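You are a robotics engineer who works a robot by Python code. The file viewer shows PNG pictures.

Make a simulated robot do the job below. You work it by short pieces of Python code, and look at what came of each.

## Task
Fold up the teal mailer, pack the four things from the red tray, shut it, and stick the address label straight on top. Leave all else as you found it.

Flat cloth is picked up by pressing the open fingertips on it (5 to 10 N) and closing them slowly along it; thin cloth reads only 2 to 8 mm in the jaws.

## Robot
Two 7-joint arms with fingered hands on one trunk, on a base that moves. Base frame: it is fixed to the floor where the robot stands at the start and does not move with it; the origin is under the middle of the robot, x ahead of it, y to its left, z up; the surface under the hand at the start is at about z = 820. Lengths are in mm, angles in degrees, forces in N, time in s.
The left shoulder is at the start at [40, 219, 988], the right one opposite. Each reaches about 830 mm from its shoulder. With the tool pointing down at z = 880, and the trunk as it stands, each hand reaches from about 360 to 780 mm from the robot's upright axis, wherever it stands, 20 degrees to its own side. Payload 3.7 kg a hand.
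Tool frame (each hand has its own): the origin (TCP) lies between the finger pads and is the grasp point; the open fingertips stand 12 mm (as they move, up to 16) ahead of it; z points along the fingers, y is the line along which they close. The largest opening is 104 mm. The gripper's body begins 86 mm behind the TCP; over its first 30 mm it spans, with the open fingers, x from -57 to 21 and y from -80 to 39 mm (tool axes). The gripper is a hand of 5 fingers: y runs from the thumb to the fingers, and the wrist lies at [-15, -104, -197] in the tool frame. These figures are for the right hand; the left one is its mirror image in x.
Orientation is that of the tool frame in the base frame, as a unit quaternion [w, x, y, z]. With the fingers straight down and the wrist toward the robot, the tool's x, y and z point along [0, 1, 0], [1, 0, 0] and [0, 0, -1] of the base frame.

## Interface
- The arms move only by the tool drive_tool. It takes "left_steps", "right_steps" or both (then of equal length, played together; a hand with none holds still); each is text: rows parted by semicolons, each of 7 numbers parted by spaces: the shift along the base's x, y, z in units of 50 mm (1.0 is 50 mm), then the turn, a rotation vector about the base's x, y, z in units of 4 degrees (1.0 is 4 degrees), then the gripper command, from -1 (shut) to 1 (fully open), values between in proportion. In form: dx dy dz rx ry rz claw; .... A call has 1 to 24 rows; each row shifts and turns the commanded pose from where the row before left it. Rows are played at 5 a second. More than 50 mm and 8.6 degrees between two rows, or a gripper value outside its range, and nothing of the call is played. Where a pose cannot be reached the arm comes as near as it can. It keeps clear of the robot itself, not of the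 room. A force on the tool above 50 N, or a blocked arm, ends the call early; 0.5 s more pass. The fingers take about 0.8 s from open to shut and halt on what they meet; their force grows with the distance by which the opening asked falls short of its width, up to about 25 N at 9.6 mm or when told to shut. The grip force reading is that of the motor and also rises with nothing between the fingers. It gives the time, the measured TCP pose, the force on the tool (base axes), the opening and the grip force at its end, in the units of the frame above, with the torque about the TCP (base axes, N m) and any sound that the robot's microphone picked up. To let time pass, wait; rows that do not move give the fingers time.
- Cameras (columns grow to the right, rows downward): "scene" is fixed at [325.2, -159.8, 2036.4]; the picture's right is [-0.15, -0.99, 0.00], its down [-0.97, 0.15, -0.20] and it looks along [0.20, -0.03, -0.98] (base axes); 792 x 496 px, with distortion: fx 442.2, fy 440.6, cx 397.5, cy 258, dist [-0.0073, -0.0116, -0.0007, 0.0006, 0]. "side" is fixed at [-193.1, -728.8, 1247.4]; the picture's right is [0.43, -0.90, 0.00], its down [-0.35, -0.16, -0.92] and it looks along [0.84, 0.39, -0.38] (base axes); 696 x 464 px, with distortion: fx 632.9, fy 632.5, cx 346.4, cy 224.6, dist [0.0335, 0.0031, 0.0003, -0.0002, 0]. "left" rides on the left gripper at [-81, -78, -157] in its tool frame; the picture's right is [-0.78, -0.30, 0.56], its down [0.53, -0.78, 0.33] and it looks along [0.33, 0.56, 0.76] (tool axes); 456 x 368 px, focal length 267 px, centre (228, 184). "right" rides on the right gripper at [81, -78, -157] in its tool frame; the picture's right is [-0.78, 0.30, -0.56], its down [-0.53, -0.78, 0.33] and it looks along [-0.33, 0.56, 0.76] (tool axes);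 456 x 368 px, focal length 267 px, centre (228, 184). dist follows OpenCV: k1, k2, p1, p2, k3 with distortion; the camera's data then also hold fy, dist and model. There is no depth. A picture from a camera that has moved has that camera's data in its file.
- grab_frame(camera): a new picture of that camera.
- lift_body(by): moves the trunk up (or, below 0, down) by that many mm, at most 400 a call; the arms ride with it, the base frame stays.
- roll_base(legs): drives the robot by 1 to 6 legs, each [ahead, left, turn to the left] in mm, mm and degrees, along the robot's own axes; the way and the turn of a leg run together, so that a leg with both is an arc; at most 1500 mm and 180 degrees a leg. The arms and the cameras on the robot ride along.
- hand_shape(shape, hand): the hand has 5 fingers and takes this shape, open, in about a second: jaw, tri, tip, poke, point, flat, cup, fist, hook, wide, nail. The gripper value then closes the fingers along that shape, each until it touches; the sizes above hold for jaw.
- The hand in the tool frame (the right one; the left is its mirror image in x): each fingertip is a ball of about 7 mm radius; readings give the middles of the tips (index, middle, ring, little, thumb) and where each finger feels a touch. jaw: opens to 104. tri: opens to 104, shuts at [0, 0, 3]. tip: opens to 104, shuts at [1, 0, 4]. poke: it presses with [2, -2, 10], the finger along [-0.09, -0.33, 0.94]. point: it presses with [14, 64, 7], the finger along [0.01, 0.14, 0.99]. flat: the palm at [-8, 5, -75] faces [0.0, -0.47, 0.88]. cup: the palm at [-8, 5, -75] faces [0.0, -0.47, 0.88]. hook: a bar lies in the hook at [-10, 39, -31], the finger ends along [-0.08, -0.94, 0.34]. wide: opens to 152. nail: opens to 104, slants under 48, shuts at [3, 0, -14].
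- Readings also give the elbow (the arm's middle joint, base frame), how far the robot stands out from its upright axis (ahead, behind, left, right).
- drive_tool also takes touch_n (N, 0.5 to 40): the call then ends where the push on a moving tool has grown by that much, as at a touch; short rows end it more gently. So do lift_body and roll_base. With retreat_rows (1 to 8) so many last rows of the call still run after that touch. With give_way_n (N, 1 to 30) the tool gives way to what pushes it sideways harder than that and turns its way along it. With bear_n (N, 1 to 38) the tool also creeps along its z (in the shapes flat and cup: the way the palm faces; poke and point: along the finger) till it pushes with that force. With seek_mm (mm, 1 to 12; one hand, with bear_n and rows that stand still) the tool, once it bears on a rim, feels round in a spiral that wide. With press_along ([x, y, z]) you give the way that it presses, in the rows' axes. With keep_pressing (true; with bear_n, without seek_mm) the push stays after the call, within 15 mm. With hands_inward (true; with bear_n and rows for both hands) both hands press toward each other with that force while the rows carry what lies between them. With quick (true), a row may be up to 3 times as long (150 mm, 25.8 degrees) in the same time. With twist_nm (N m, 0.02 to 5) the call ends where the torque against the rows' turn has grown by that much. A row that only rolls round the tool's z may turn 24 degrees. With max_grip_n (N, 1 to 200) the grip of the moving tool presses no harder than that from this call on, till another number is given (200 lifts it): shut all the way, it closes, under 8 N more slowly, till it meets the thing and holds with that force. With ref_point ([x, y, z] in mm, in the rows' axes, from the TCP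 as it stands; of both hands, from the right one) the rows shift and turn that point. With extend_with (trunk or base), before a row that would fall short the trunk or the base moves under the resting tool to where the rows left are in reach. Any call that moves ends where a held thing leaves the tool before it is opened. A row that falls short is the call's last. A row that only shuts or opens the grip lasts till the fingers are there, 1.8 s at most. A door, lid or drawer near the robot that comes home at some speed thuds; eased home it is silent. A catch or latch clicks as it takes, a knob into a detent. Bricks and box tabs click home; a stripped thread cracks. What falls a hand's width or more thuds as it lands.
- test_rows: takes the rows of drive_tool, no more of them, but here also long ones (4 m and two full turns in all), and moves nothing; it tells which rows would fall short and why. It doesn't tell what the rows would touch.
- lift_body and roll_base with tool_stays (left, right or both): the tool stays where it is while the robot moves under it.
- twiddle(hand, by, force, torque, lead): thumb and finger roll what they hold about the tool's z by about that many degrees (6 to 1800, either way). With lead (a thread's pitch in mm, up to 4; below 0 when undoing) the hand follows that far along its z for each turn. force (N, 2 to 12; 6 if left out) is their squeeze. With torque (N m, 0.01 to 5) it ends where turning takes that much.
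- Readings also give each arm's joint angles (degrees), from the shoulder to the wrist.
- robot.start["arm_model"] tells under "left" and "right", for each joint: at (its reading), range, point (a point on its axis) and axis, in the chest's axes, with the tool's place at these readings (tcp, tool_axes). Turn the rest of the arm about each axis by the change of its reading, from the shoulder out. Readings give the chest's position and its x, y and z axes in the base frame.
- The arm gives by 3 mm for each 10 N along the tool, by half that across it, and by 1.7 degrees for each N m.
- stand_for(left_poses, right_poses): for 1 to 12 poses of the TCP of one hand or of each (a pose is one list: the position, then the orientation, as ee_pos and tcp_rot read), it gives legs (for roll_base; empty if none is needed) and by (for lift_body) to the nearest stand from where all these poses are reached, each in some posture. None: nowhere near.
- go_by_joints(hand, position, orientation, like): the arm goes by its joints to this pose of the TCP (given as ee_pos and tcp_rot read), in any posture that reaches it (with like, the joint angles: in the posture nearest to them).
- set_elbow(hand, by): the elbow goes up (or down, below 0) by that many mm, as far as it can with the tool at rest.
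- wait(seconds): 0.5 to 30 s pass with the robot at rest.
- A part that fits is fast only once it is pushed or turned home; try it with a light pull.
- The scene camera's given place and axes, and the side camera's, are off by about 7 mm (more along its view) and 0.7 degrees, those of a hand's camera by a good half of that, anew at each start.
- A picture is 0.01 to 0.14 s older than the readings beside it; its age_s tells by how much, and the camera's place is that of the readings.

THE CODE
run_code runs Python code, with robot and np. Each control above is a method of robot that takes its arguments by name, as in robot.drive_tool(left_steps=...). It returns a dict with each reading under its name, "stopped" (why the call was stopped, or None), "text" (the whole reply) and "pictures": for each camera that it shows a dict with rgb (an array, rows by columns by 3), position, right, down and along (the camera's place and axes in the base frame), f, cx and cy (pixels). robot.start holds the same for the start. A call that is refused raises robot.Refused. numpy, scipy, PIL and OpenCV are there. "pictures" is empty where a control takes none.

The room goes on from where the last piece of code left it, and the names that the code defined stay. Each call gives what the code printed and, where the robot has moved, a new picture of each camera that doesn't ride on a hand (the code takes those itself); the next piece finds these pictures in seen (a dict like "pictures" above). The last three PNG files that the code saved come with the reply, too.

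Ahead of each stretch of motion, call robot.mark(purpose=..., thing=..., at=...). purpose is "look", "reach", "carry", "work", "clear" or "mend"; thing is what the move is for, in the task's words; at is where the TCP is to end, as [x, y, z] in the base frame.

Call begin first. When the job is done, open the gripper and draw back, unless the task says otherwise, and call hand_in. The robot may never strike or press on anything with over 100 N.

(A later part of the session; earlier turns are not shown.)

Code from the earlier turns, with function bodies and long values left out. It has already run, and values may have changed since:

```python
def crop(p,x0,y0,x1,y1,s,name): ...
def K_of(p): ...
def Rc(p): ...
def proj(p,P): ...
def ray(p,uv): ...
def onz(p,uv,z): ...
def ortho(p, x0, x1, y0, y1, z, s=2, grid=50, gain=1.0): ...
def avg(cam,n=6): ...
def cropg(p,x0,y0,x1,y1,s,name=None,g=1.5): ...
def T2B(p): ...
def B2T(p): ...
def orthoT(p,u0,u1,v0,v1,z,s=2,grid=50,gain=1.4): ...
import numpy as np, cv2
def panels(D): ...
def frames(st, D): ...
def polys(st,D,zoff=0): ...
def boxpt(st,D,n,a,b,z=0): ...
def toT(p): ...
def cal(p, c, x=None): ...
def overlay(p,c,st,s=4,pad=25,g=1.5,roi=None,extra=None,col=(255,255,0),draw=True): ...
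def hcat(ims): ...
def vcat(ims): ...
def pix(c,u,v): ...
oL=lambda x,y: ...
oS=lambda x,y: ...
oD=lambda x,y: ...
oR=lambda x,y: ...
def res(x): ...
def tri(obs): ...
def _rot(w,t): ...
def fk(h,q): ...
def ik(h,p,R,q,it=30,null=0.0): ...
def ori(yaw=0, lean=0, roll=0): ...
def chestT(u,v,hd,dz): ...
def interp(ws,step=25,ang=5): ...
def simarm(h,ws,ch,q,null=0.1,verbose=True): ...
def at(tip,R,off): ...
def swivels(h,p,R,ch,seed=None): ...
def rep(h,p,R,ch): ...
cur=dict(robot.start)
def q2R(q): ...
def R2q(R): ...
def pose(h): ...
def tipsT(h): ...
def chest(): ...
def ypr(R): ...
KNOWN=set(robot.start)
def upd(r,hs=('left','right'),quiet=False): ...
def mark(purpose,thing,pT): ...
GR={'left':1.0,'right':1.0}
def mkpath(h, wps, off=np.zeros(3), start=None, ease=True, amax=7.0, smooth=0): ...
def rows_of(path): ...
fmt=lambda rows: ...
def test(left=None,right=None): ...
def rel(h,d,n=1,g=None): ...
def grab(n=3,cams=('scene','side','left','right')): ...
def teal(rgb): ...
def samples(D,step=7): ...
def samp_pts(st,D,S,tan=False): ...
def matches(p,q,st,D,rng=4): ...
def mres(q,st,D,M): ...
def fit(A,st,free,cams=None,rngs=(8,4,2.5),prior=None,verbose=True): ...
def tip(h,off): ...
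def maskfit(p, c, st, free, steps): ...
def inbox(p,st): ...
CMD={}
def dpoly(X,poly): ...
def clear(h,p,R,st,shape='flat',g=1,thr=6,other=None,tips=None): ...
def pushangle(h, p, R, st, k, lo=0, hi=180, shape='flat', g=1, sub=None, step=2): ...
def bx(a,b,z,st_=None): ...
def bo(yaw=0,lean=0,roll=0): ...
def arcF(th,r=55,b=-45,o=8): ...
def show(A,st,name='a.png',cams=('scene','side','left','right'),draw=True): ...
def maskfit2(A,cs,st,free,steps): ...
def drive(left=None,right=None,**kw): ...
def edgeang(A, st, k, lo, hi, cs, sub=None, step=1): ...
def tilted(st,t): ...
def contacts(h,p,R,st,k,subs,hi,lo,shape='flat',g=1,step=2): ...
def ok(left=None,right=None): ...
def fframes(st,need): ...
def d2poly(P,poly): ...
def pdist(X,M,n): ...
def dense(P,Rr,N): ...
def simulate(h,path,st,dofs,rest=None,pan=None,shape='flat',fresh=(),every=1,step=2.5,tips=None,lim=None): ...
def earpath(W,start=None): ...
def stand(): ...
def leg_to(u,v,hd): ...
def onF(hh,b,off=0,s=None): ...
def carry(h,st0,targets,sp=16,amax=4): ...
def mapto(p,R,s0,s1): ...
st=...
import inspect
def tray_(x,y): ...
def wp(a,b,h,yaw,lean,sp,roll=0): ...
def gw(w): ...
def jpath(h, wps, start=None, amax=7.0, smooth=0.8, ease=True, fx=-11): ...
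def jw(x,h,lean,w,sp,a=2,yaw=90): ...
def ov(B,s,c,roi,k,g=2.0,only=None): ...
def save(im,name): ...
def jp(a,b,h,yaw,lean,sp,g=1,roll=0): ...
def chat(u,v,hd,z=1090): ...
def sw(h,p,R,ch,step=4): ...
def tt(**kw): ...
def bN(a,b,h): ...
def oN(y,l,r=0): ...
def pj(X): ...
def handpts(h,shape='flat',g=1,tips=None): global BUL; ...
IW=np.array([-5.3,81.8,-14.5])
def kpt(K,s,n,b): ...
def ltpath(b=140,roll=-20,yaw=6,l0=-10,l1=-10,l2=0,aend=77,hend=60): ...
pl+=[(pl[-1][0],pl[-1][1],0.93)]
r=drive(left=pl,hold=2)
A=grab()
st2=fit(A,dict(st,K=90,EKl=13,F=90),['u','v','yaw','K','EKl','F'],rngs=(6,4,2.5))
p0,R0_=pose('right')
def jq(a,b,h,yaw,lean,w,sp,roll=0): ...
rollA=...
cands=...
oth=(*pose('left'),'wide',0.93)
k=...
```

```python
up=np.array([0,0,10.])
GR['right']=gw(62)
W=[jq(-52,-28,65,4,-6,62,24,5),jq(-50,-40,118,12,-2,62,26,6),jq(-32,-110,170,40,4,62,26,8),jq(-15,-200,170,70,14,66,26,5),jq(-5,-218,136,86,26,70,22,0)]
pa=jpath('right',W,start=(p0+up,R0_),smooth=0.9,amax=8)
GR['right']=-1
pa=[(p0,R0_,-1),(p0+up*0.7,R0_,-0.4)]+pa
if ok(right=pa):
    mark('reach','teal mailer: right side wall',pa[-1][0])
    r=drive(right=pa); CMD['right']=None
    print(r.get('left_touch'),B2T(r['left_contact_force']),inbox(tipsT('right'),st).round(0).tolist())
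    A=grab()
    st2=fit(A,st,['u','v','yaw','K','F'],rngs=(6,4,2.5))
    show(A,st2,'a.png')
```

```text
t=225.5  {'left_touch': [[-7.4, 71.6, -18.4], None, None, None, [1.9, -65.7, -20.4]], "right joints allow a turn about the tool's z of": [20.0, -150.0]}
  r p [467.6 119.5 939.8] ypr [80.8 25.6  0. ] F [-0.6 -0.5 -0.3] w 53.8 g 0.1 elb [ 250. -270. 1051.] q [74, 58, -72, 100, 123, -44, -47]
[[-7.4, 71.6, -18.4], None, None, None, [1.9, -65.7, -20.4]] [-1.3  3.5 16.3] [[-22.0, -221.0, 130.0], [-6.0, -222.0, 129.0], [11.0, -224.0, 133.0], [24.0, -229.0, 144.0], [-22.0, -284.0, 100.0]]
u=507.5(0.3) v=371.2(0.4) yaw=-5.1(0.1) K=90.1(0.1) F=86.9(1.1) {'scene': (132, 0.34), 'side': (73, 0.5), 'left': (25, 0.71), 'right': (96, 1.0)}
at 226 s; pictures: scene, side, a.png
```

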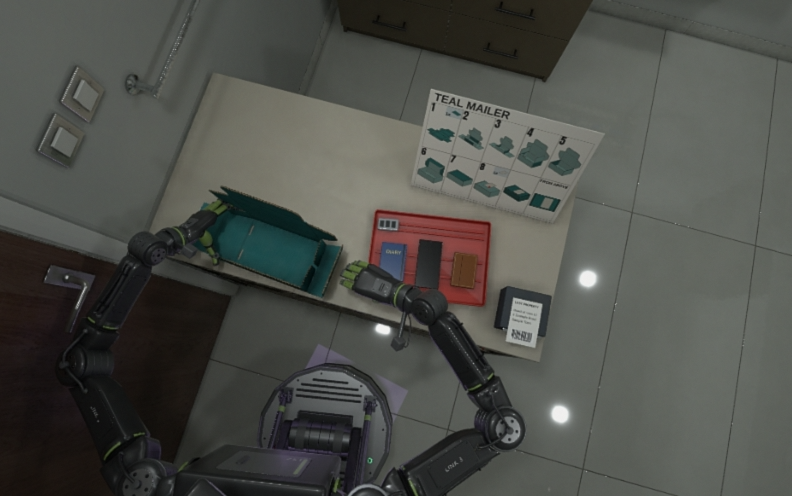

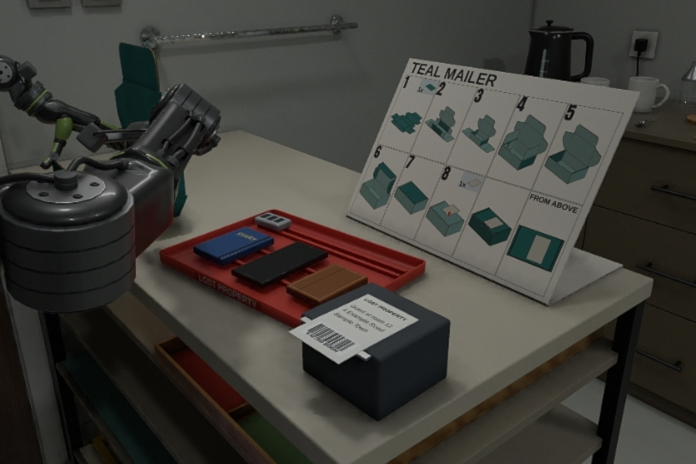

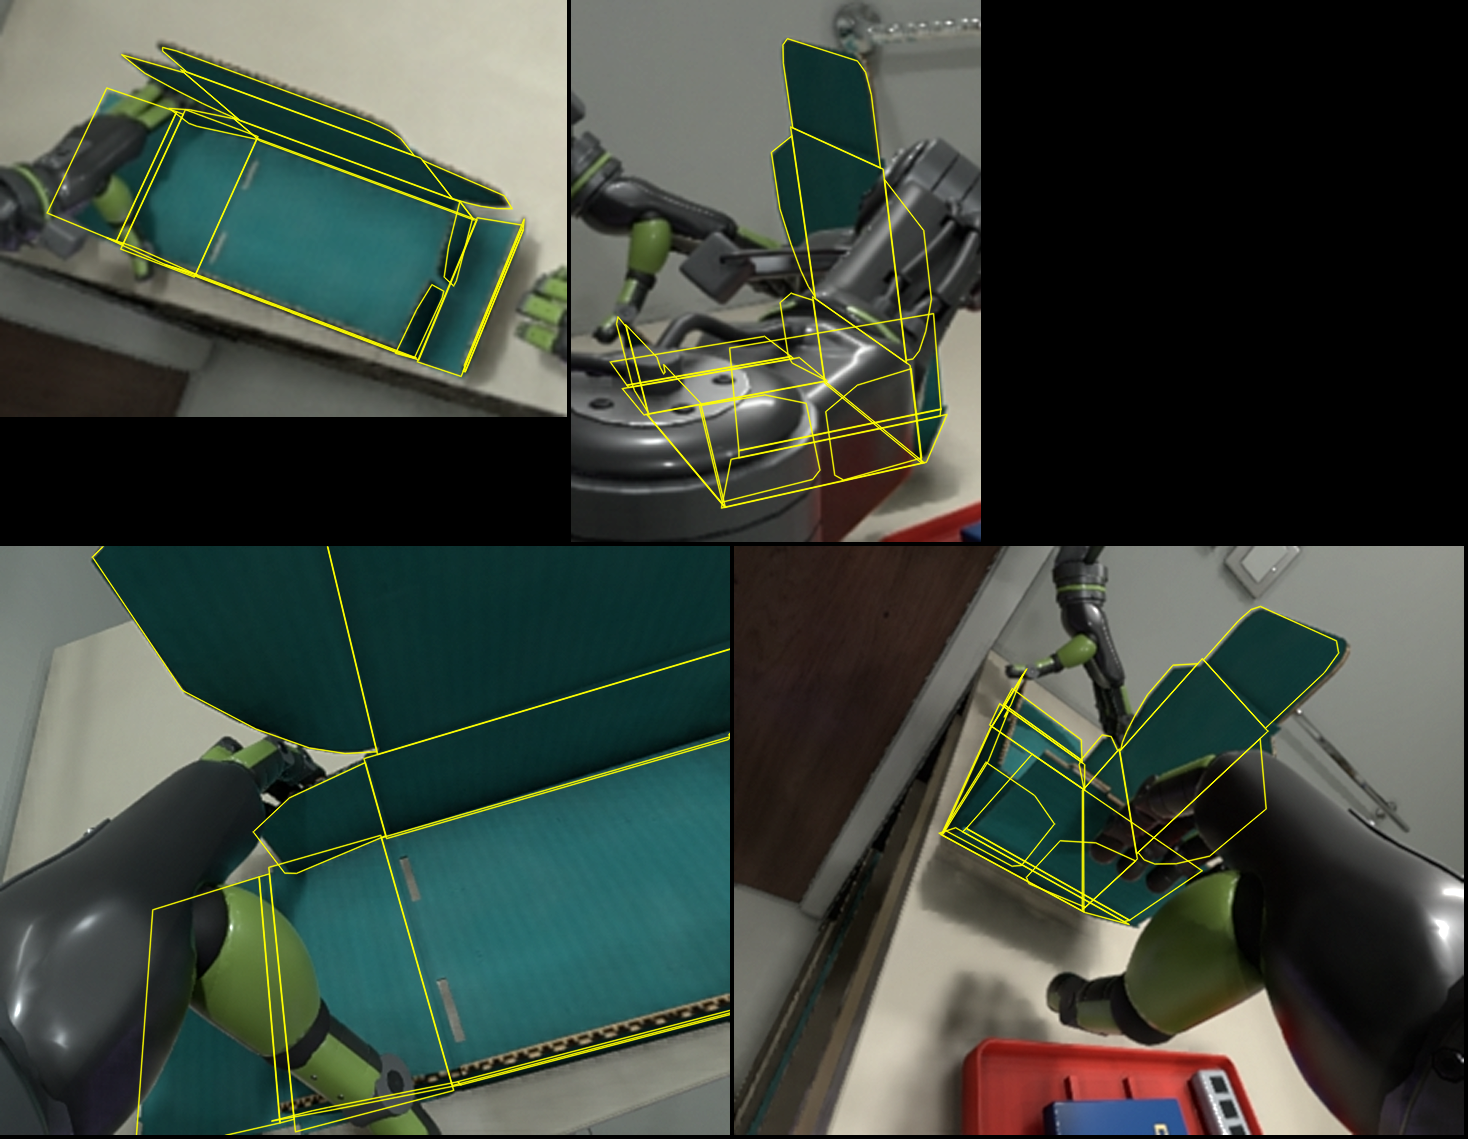

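```python
st.update(u=507.5,v=371,yaw=-5.0,K=90,F=90.5)
pa=jpath('right',rollA,start=pose('right'),smooth=0.8,amax=7)
if ok(right=pa):
    mark('work','teal mailer: roll the right side wall over the ears',bx(-14,-110,40))
    r=drive(right=pa,hold=2)
    print(r.get('right_touch'),r.get('right_mean force'),B2T(r['left_contact_force']),inbox(tipsT('right'),st).round(0).tolist())
    B={c:avg(c,2) for c in ('scene','side','left','right')}
    s=dict(st,Sr=90,Ur=45,Ir=45,EKr=90,EFr=90); o=['Sr','Ur','Ir','EKr','K','base','F']
    save(hcat([ov(B,s,'scene',(270,210,350,310),6,1.6,o),ov(B,s,'right',(40,60,330,340),2.2,2,o),cropg(B['right'],40,60,330,340,2.2,None,2)]),'a.png')
```

```text
t=229.2  {'left_mean force': [0.29, 0.74, 16.76], 'left_touch': [None, None, None, None, [0.4, -65.4, -20.7]], 'right_mean force': [-1.04, -1.98, 2.14], 'right_touch': [None, [-10.3, 35.3, 12.4], None, None, [-0.4, -31.1, 5.9]], "right joints allow a turn about the tool's z of": [10.0, -120.0]}
  r p [486.3 278.3 904.6] ypr [85.1 25.3 -0.2] F [-0.  -1.4  2.1] w 56.7 g 0.1 elb [ 326. -145. 1039.] q [79, 32, -83, 84, 118, -36, -44]
[None, [-10.3, 35.3, 12.4], None, None, [-0.4, -31.1, 5.9]] [-1.04, -1.98, 2.14] [-0.1  0.2 16.7] [[-19.0, -61.0, 94.0], [-2.0, -60.0, 95.0], [15.0, -62.0, 97.0], [29.0, -65.0, 109.0], [-13.0, -127.0, 64.0]]
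at 229 s; pictures: scene, side, a.png
```

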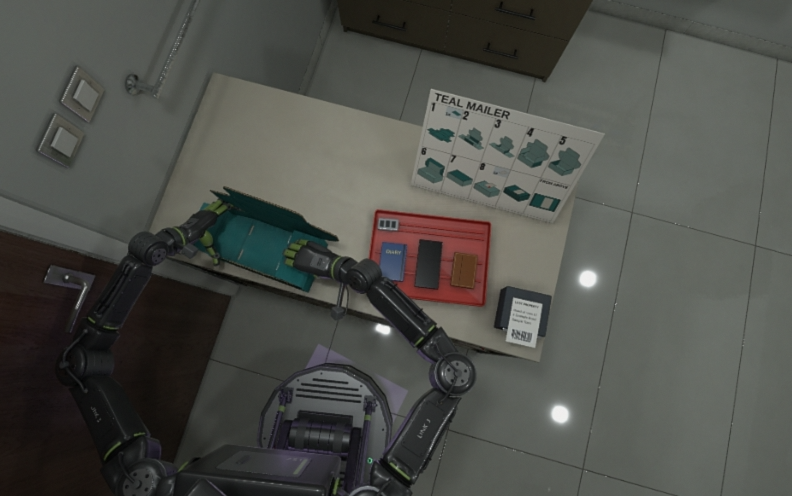

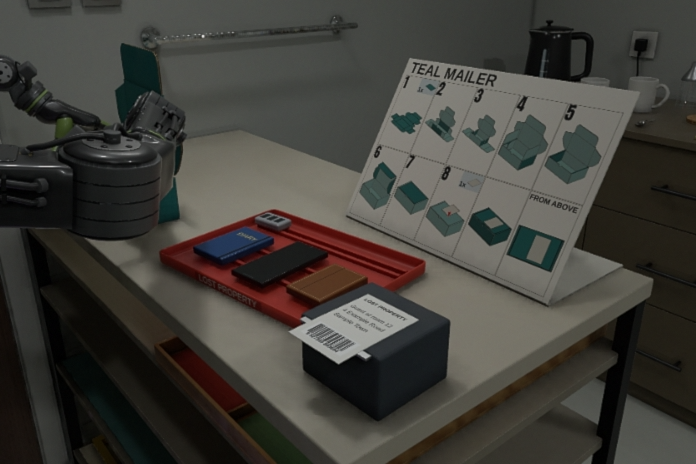

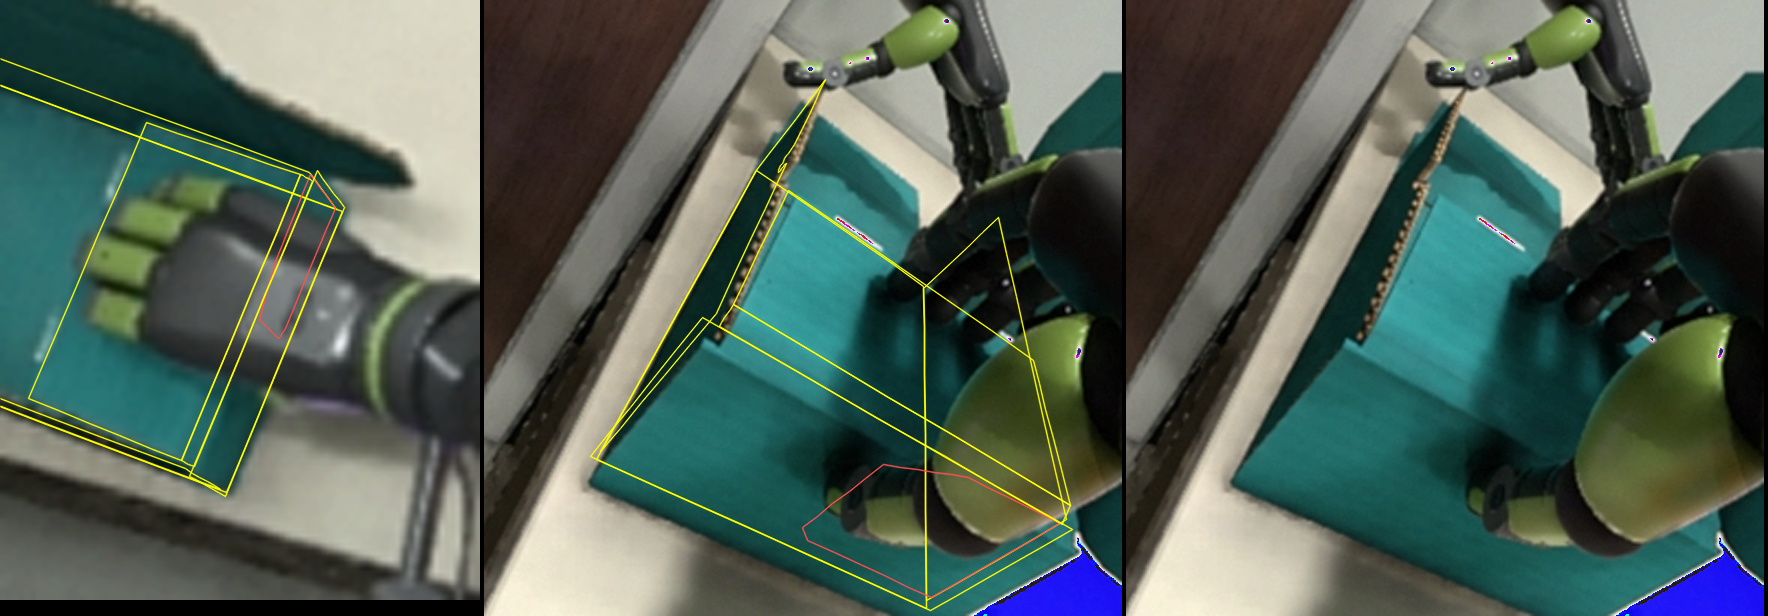

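```python
dx=-5.5
rollB=[jw(59+dx,84,22,72,9,a=-3),jw(53+dx,68,15,63,9,a=-3),jw(42+dx,54,8,51,9,a=-3),jw(28+dx,42,3,36,8,a=-3),jw(17+dx,35,0,25,7,a=-3)]
pa=jpath('right',rollB,start=CMD['right'],smooth=0.5,amax=7)
print([round(a[2],2) for a in pa],inbox(pa[-1][0],st))
if ok(right=pa):
    r=drive(right=pa,hold=2,touch_n=10,max_grip_n=14)
    print(r.get('right_touch'),r.get('right_mean force'),B2T(r['left_contact_force']),inbox(tipsT('right'),st).round(0).tolist())
    B={c:avg(c,2) for c in ('scene','side','left','right')}
    save(hcat([cropg(B['scene'],270,210,350,310,6,None,1.6),cropg(B['right'],0,40,330,368,2,None,2),cropg(B['left'],250,40,456,330,2,None,2)]),'a.png')
```

```text
[0.08, np.float64(0.1), np.float64(0.01), np.float64(-0.08), np.float64(-0.19), np.float64(-0.3), np.float64(-0.42), np.float64(-0.53), np.float64(-0.65), np.float64(-0.75), np.float64(-0.81)] [[ -14.  -114.    40.4]]
t=231.7 STOP: stopped in row 10 (right hand): the held thing left the tool; the commanded pose is now the measured one {'left_touch': [[-6.1, 71.4, -17.9], None, [27.9, 71.6, -19.1], None, [0.1, -64.3, -18.6]], 'right_touch': [[5.7, 14.6, 5.5], [-10.7, 16.0, 5.4], None, None, [0.8, -11.2, 2.1]], "right joints allow a turn about the tool's z of": [180.0, -60.0], 'stopped in row 10 (right hand)': 'the held thing left the tool; the commanded pose is now the measured one'}
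  r p [484.2 263.7 866.5] ypr [84.9  1.5  0. ] F [ 0.3  0.1 -0.5] w 30.1 g 7.2 elb [ 345. -103. 1094.] q [91, 24, -97, 78, 109, -48, -28]
[[5.7, 14.6, 5.5], [-10.7, 16.0, 5.4], None, None, [0.8, -11.2, 2.1]] None [-1.  -0.2  4.6] [[-20.0, -89.0, 42.0], [-3.0, -87.0, 41.0], [14.0, -88.0, 45.0], [27.0, -90.0, 57.0], [-14.0, -128.0, 42.0]]
at 232 s; pictures: scene, side, a.png
```

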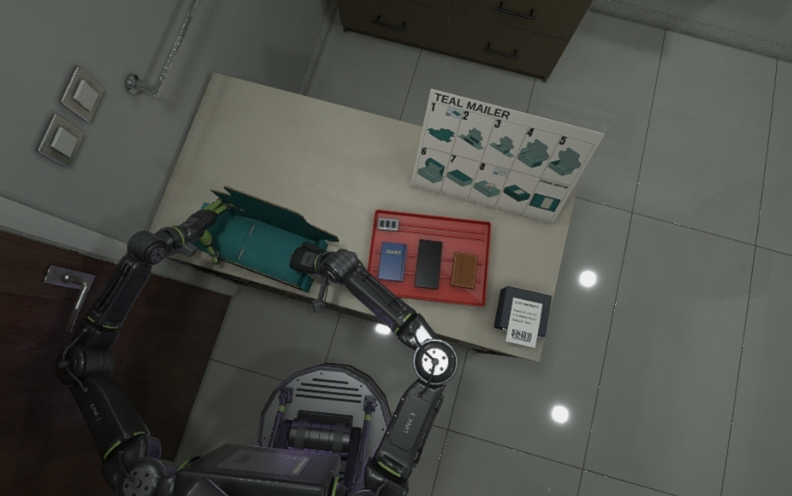

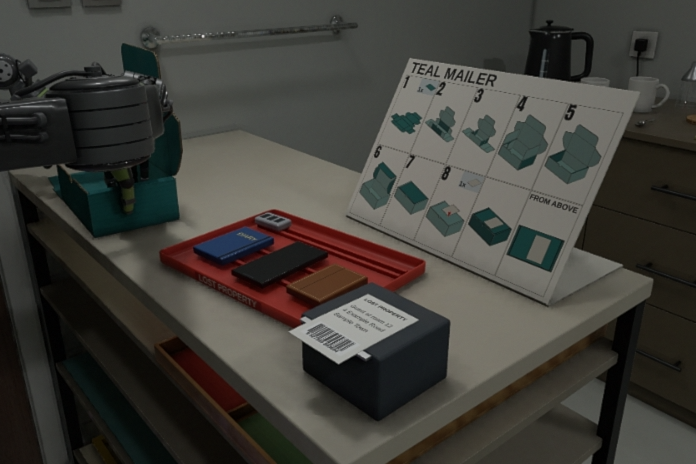

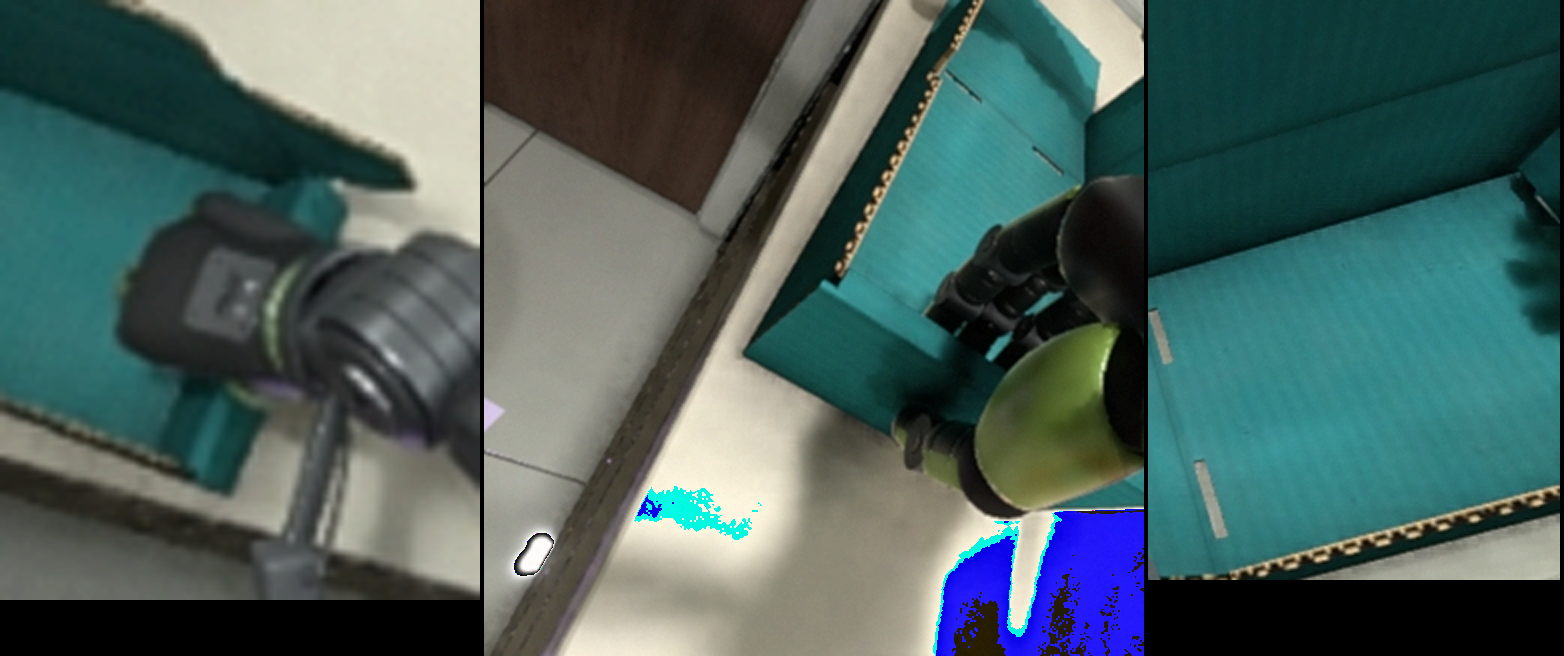

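```python
p,R=pose('right'); print(inbox(p,st),GR['right'])
pa=[(p,R,-0.55),(bx(-14,-112,41),bo(90,0.5),-0.72),(bx(-14,-115,38),bo(90,0),-0.85),(bx(-14,-115.5,37),bo(90,0),-1)]
r=drive(right=pa,hold=3,max_grip_n=20)
print(r.get('right_touch'),r.get('right_mean force'),B2T(r['left_contact_force']),inbox(tipsT('right'),st).round(0).tolist())
print([l for l in r['text'].split('\n') if 'sound' in l or 'click' in l or 'heard' in l])
B={c:avg(c,2) for c in ('scene','side','left','right')}
save(hcat([cropg(B['scene'],270,210,350,310,6,None,1.6),cropg(B['right'],0,40,330,368,2,None,1.5),cropg(B['left'],370,80,456,200,5,None,2)]),'a.png')
```

```text
[[ -13.9 -108.9   44.5]] -0.8076923076923077
t=234.8  {'left_mean force': [-0.16, 0.85, 5.61], 'left_touch': [[-6.7, 70.8, -17.3], None, None, None, [2.6, -63.2, -19.6]], 'right_mean force': [2.52, 1.0, 5.07], 'right_touch': [[5.5, 6.8, 4.1], [-11.1, 7.2, 2.4], [-27.9, 7.0, 0.1], [-43.1, 6.7, -11.4], [-0.4, -2.7, 1.1]], "right joints allow a turn about the tool's z of": [180.0, -60.0]}
  r p [483.6 258.6 863.8] ypr [85.1  0.4 -0.5] F [1.5 3.  5.5] w 10.1 g 20.0 elb [ 340. -102. 1097.] q [91, 24, -97, 78, 109, -49, -28]
[[5.5, 6.8, 4.1], [-11.1, 7.2, 2.4], [-27.9, 7.0, 0.1], [-43.1, 6.7, -11.4], [-0.4, -2.7, 1.1]] [2.52, 1.0, 5.07] [-1.6  1.3  5.5] [[-20.0, -103.0, 38.0], [-3.0, -102.0, 39.0], [15.0, -102.0, 41.0], [29.0, -101.0, 55.0], [-14.0, -121.0, 40.0]]
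[]
at 235 s; pictures: scene, side, a.png
```

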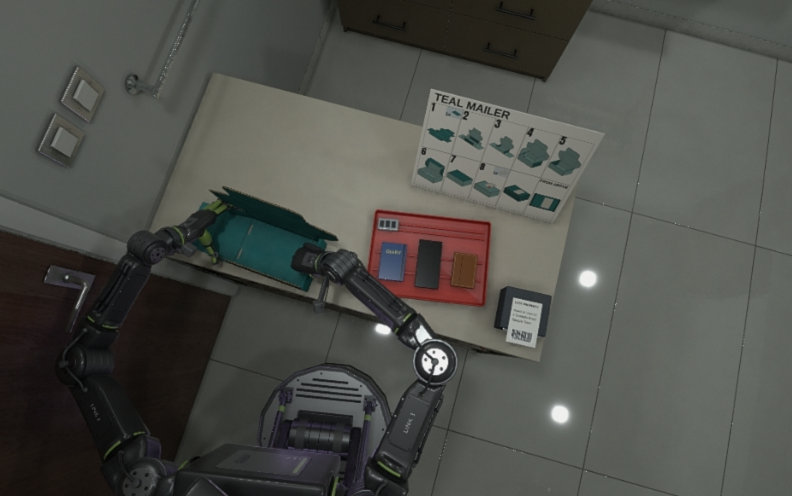

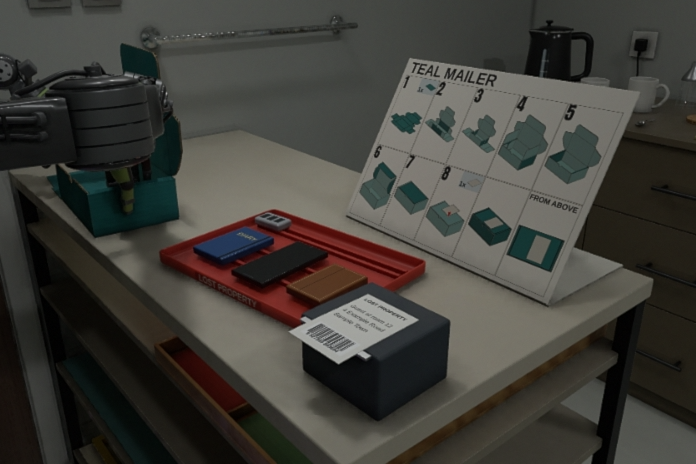

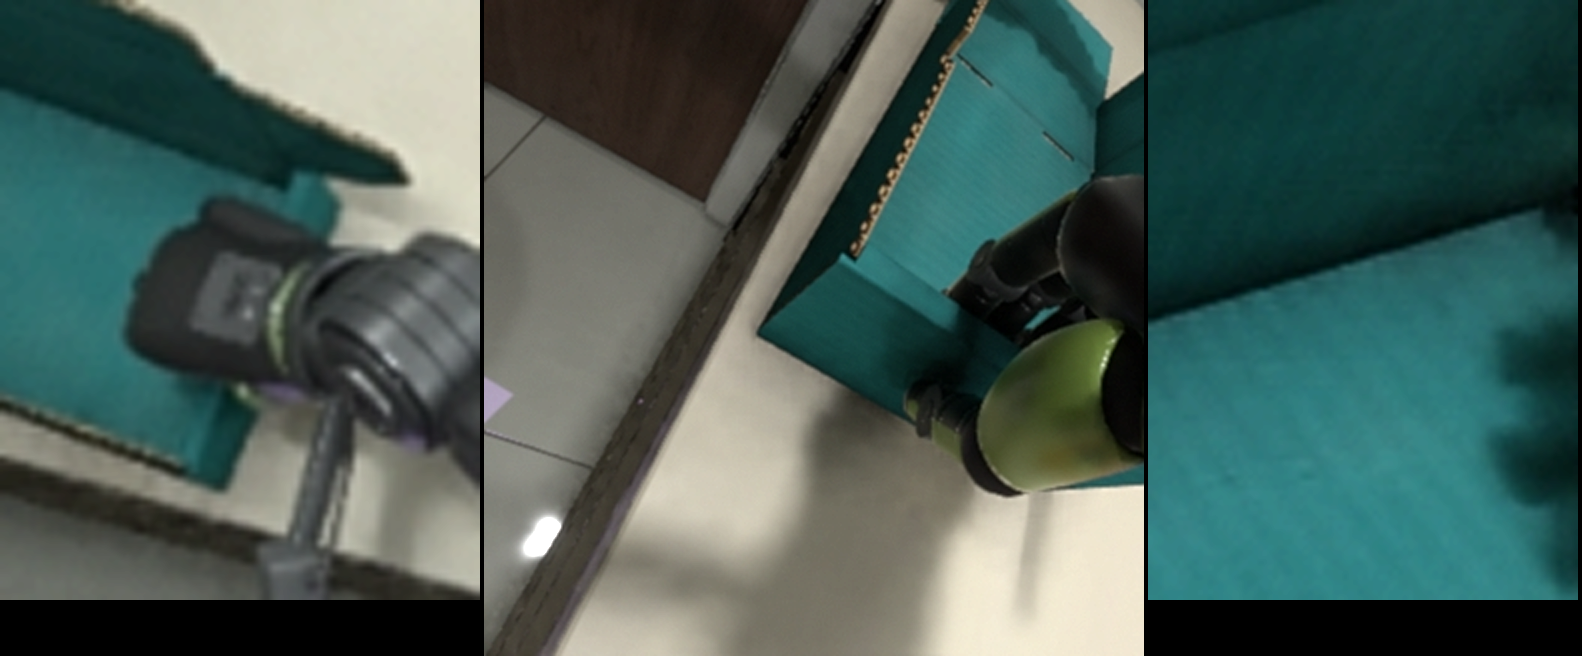

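```python
print(r['text'][-400:])
B={c:avg(c,5) for c in ('scene','side','left','right')}
save(hcat([cropg(B['right'],130,100,260,200,7,None,1.8),cropg(B['side'],80,165,190,240,8,None,2.2)]),'a.png')
```

```text
.0, 23.9, -97.3, 78.4, 108.6, -49.0, -28.0]
right_elbow: [266.8, -234.7, 1097.4]
right joints allow a turn about the tool's z of: [180.0, -60.0]
trunk travel left (down, up): [-328.0, 143.0]
robot x, y, heading: [24.1, 172.6, -14.6]
stands out: [710.0, 385.0, 520.0, 398.0]
chest position: [26.9, 169.5, 1091.5]
chest axes: [[0.9672, -0.254, -0.0018], [0.254, 0.9672, -0.0012], [0.0021, 0.0007, 1.0]]
at 235 s; pictures: a.png
```

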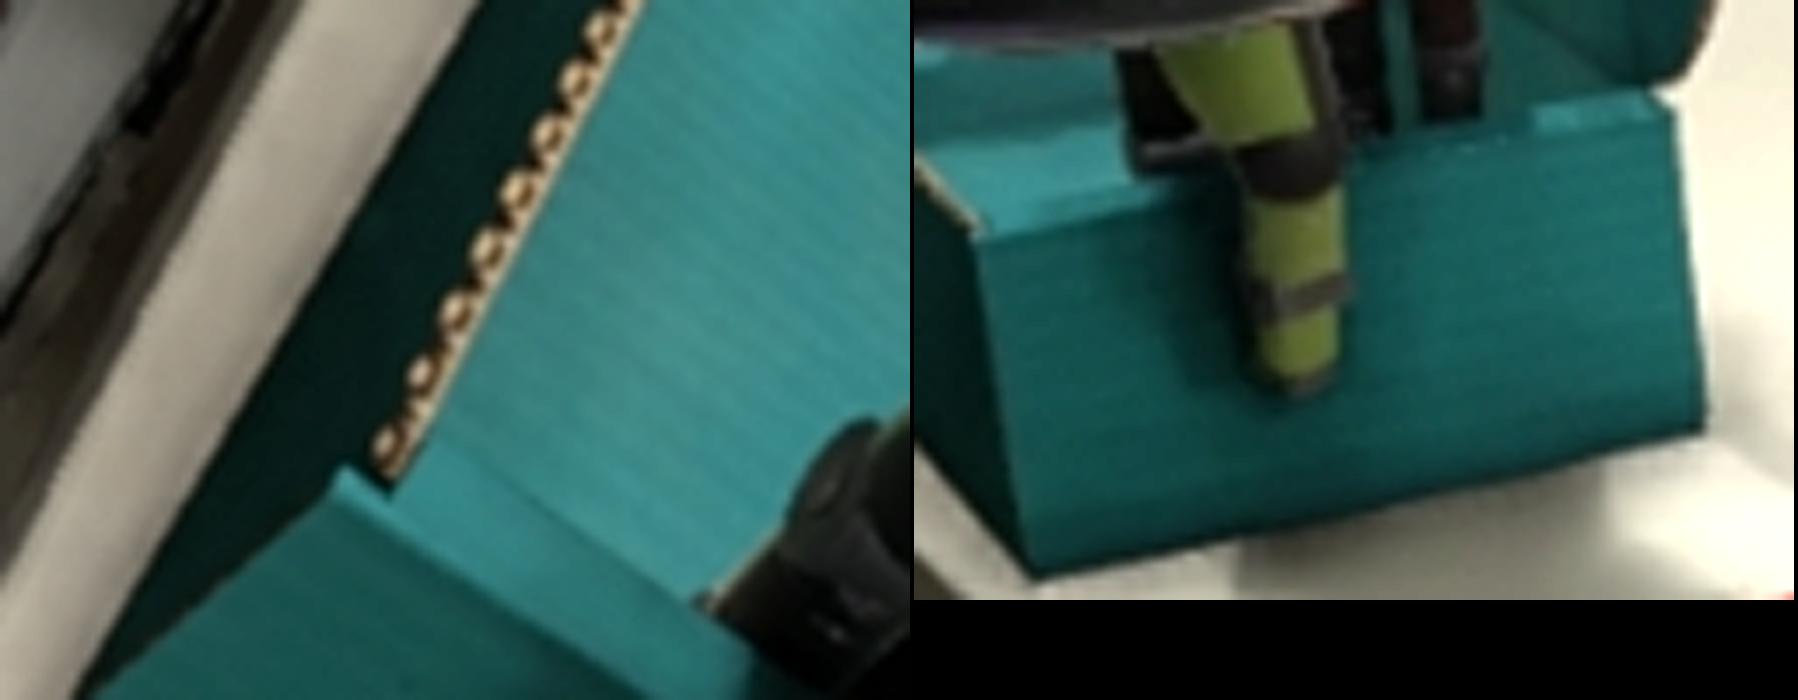

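```python
mark('work','teal mailer: press the right inner wall home',pose('right')[0]-[0,0,10])
r=drive(right=rel('right',[0,0,0],9,g=-1),bear_n=22,press_along=[0,0,-1],max_grip_n=200)
print(r.get('right_touch'),B2T(r['left_contact_force']),inbox(tipsT('right'),st).round(0).tolist())
B={c:avg(c,3) for c in ('scene','side','left','right')}
save(hcat([cropg(B['right'],110,80,260,220,5,None,1.8),cropg(B['side'],80,165,190,240,8,None,2.2)]),'a.png')
```

```text
t=236.8  {'left_mean force': [0.71, 1.16, 4.24], 'left_touch': [[-6.7, 72.2, -17.9], None, [28.0, 69.9, -17.1], None, [3.2, -64.3, -19.3]], 'right_mean force': [-0.5, -0.24, 18.92], 'right_touch': [[4.9, 5.7, 3.2], [-9.5, 6.5, 2.7], [-27.5, 6.2, -1.1], [-42.2, 6.8, -11.9], [-0.7, -2.7, 0.8]], "right joints allow a turn about the tool's z of": [180.0, -60.0]}
  r p [483.7 259.1 862. ] ypr [85.2  1.  -0.6] F [-0.8 -1.  21.3] w 9.5 g 25.1 elb [ 345. -104. 1089.] q [90, 24, -97, 78, 108, -48, -28]
[[4.9, 5.7, 3.2], [-9.5, 6.5, 2.7], [-27.5, 6.2, -1.1], [-42.2, 6.8, -11.9], [-0.7, -2.7, 0.8]] [-0.3  1.2  4.9] [[-18.0, -104.0, 37.0], [-4.0, -102.0, 37.0], [13.0, -102.0, 42.0], [28.0, -102.0, 53.0], [-14.0, -121.0, 40.0]]
at 237 s; pictures: scene, side, a.png
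```

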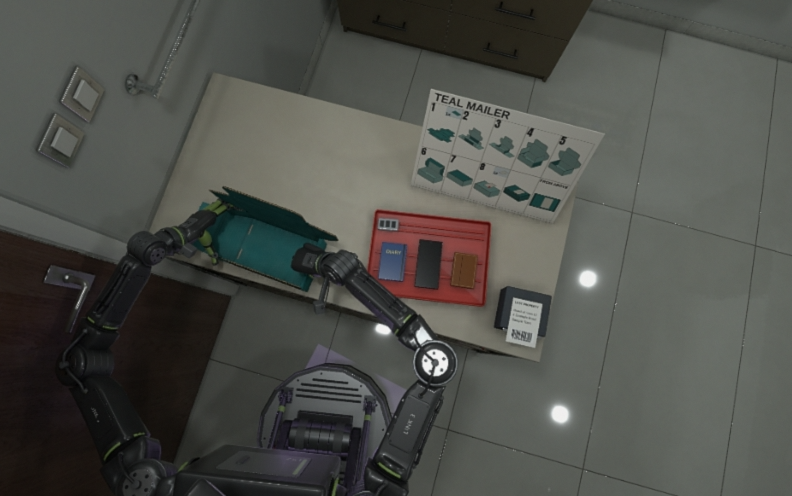

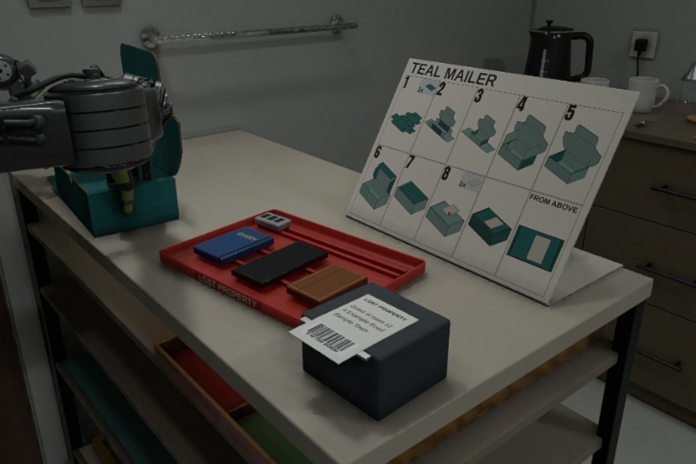

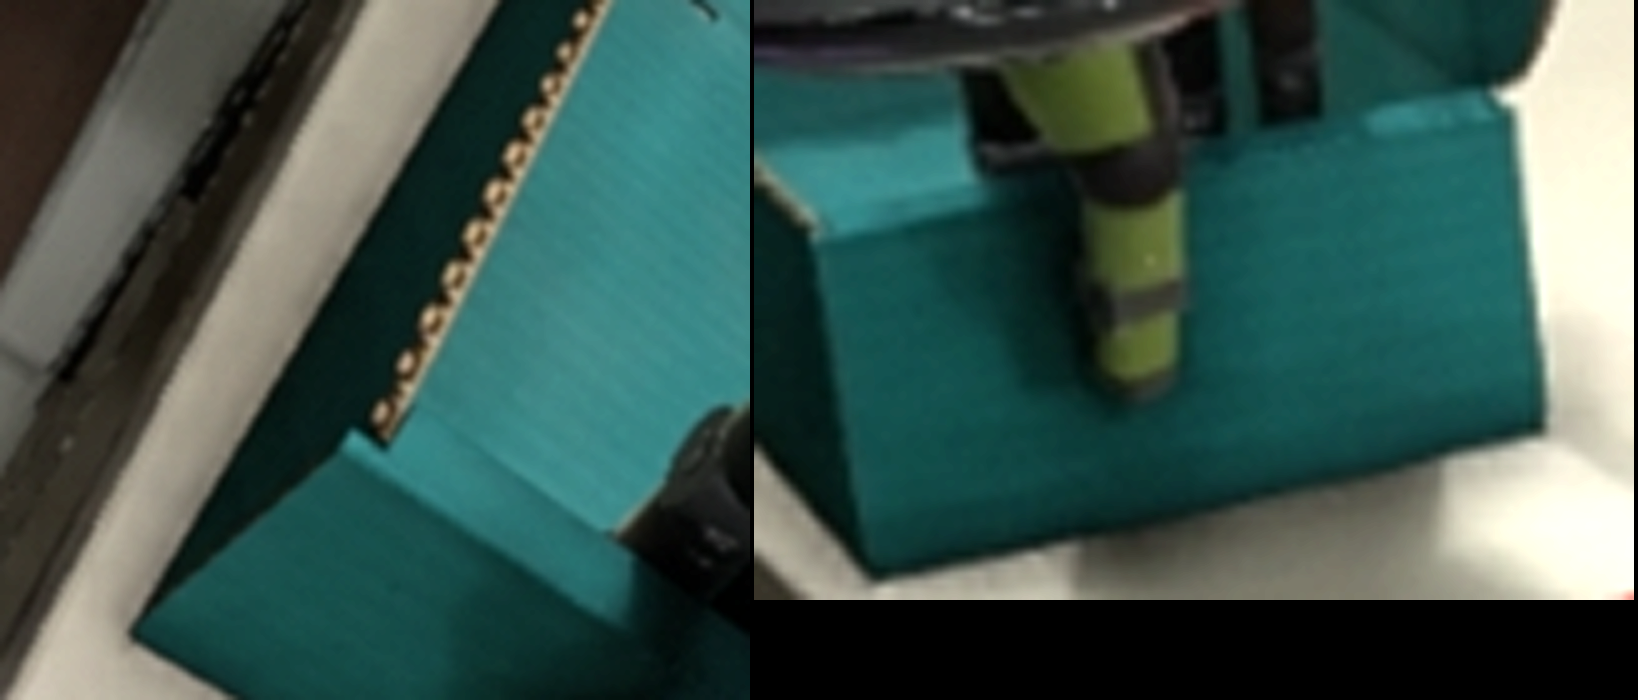

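```python
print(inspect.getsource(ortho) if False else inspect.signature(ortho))
def bortho(p,c,s,a0,a1,b0,b1,h=0,k=6,g=1.6):
    q=cal(p,c); aa=np.arange(a1,a0,-1/k); bb=np.arange(b1,b0,-1/k); Aa,Bb=np.meshgrid(aa,bb,indexing='ij')
    o=bx(0,0,h,s); e1=bx(1,0,h,s)-o; e2=bx(0,1,h,s)-o
    X=o+Aa[...,None]*e1+Bb[...,None]*e2; uv=proj(q,X.reshape(-1,3)).reshape(*Aa.shape,2).astype(np.float32)
    im=np.clip(cv2.remap(p['rgb'],uv[...,0],uv[...,1],cv2.INTER_CUBIC).astype(float)*g,0,255).astype(np.uint8).copy()
    for b in range(int(np.ceil(b0/5))*5,int(b1),5):
        x=int((b1-b)*k); cv2.line(im,(x,0),(x,14 if b%10==0 else 7),(255,255,0),1)
        if b%10==0: cv2.putText(im,str(b),(x-12,26),0,0.38,(255,255,0),1)
    for a in range(int(np.ceil(a0/10))*10,int(a1),10):
        y=int((a1-a)*k); cv2.line(im,(0,y),(8,y),(255,255,0),1); cv2.putText(im,str(a),(10,y+4),0,0.38,(255,255,0),1)
    return im
B={c:avg(c,8) for c in ('left','right')}
save(hcat([bortho(B['left'],'left',st,-75,80,85,135),bortho(B['right'],'right',st,-75,80,85,135),cropg(B['left'],380,90,456,230,6,None,3)]),'a.png')
```

```text
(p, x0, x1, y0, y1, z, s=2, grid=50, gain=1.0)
at 237 s; pictures: a.png
```

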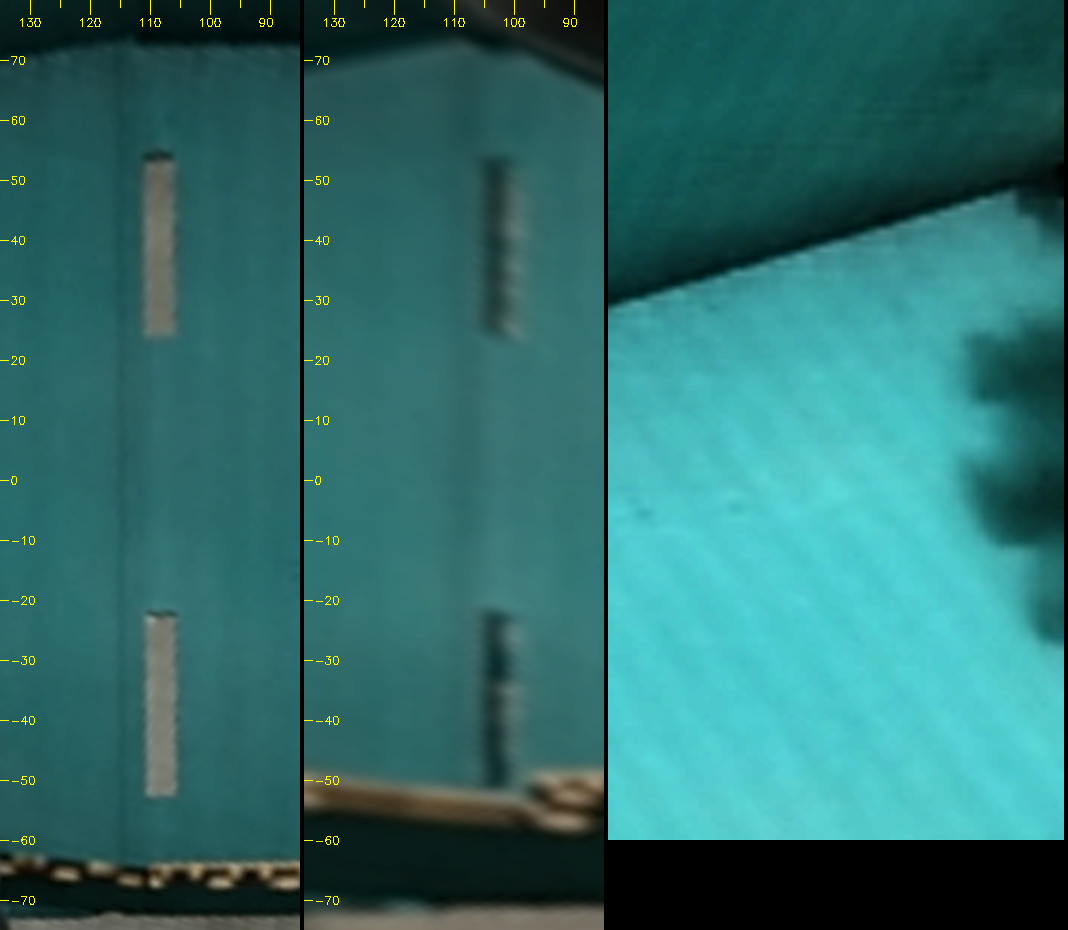

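```python
print([k for k in cur if k not in KNOWN],[k for k in KNOWN if 'sound' in k])
im=cropg(B['right'],160,140,230,200,14,None,2.0); save(im,'a.png')
q=cal(B['right'],'right')
def onplane(q,uv,s,axis,val):
    d=ray(q,np.array(uv,float)).reshape(3); o=inbox(q['position'],s)[0]; d2=inbox(np.array(q['position'])+d,s)[0]-o
    return o+d2*(val-o[axis])/d2[axis]
print(inbox(q['position'],st))
```

```text
["left joints allow a turn about the tool's z of", 'stopped in row 7 (left hand)', 'left_mean force', 'right_mean force', 'left_still pressing with', "right joints allow a turn about the tool's z of", 'right hand out of reach, approached as far as the arm can', 'stopped in row 13 (right hand)', 'right_still pressing with', 'left_touch', 'right_touch', 'stopped in row 10 (right hand)'] []
[[ -93.9 -198.4  193.7]]
at 237 s; pictures: a.png
```

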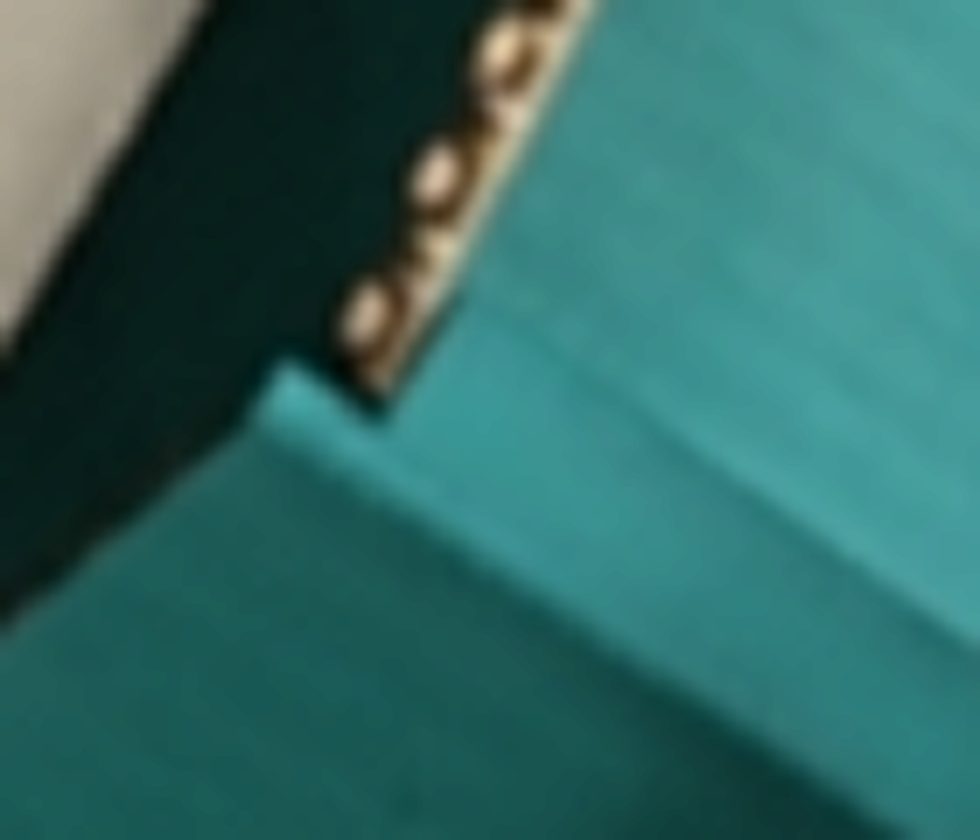

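```python
r=drive(right=rel('right',[0,0,0],9,g=-1),bear_n=34,press_along=[0,0,-1])
print(r.get('right_touch'),B2T(r['left_contact_force']),inbox(tipsT('right'),st).round(0).tolist())
B={c:avg(c,3) for c in ('scene','side','left','right')}
save(hcat([cropg(B['right'],110,60,260,220,4,None,1.8),cropg(B['side'],80,165,190,240,8,None,2.2)]),'a.png')
```

```text
t=238.8  {'left_mean force': [1.51, 1.03, 3.09], 'left_touch': [[-7.3, 72.5, -15.7], None, [27.5, 68.8, -15.8], None, [3.9, -63.5, -20.8]], 'right_mean force': [-3.28, -2.48, 31.71], 'right_touch': [[5.4, 4.9, 3.2], [-9.8, 5.6, 2.6], [-27.5, 5.9, -0.8], [-42.3, 5.9, -12.1], [0.4, -3.0, 1.0]], "right joints allow a turn about the tool's z of": [180.0, -60.0]}
  r p [484.1 259.5 861.1] ypr [85.2  1.2 -1.1] F [-2.  -4.3 33.4] w 9.7 g 24.1 elb [ 342. -101. 1089.] q [90, 24, -97, 78, 108, -48, -28]
[[5.4, 4.9, 3.2], [-9.8, 5.6, 2.6], [-27.5, 5.9, -0.8], [-42.3, 5.9, -12.1], [0.4, -3.0, 1.0]] [0.4 1.2 3.1] [[-18.0, -104.0, 36.0], [-4.0, -102.0, 36.0], [13.0, -103.0, 40.0], [28.0, -102.0, 52.0], [-14.0, -121.0, 39.0]]
at 239 s; pictures: scene, side, a.png
```

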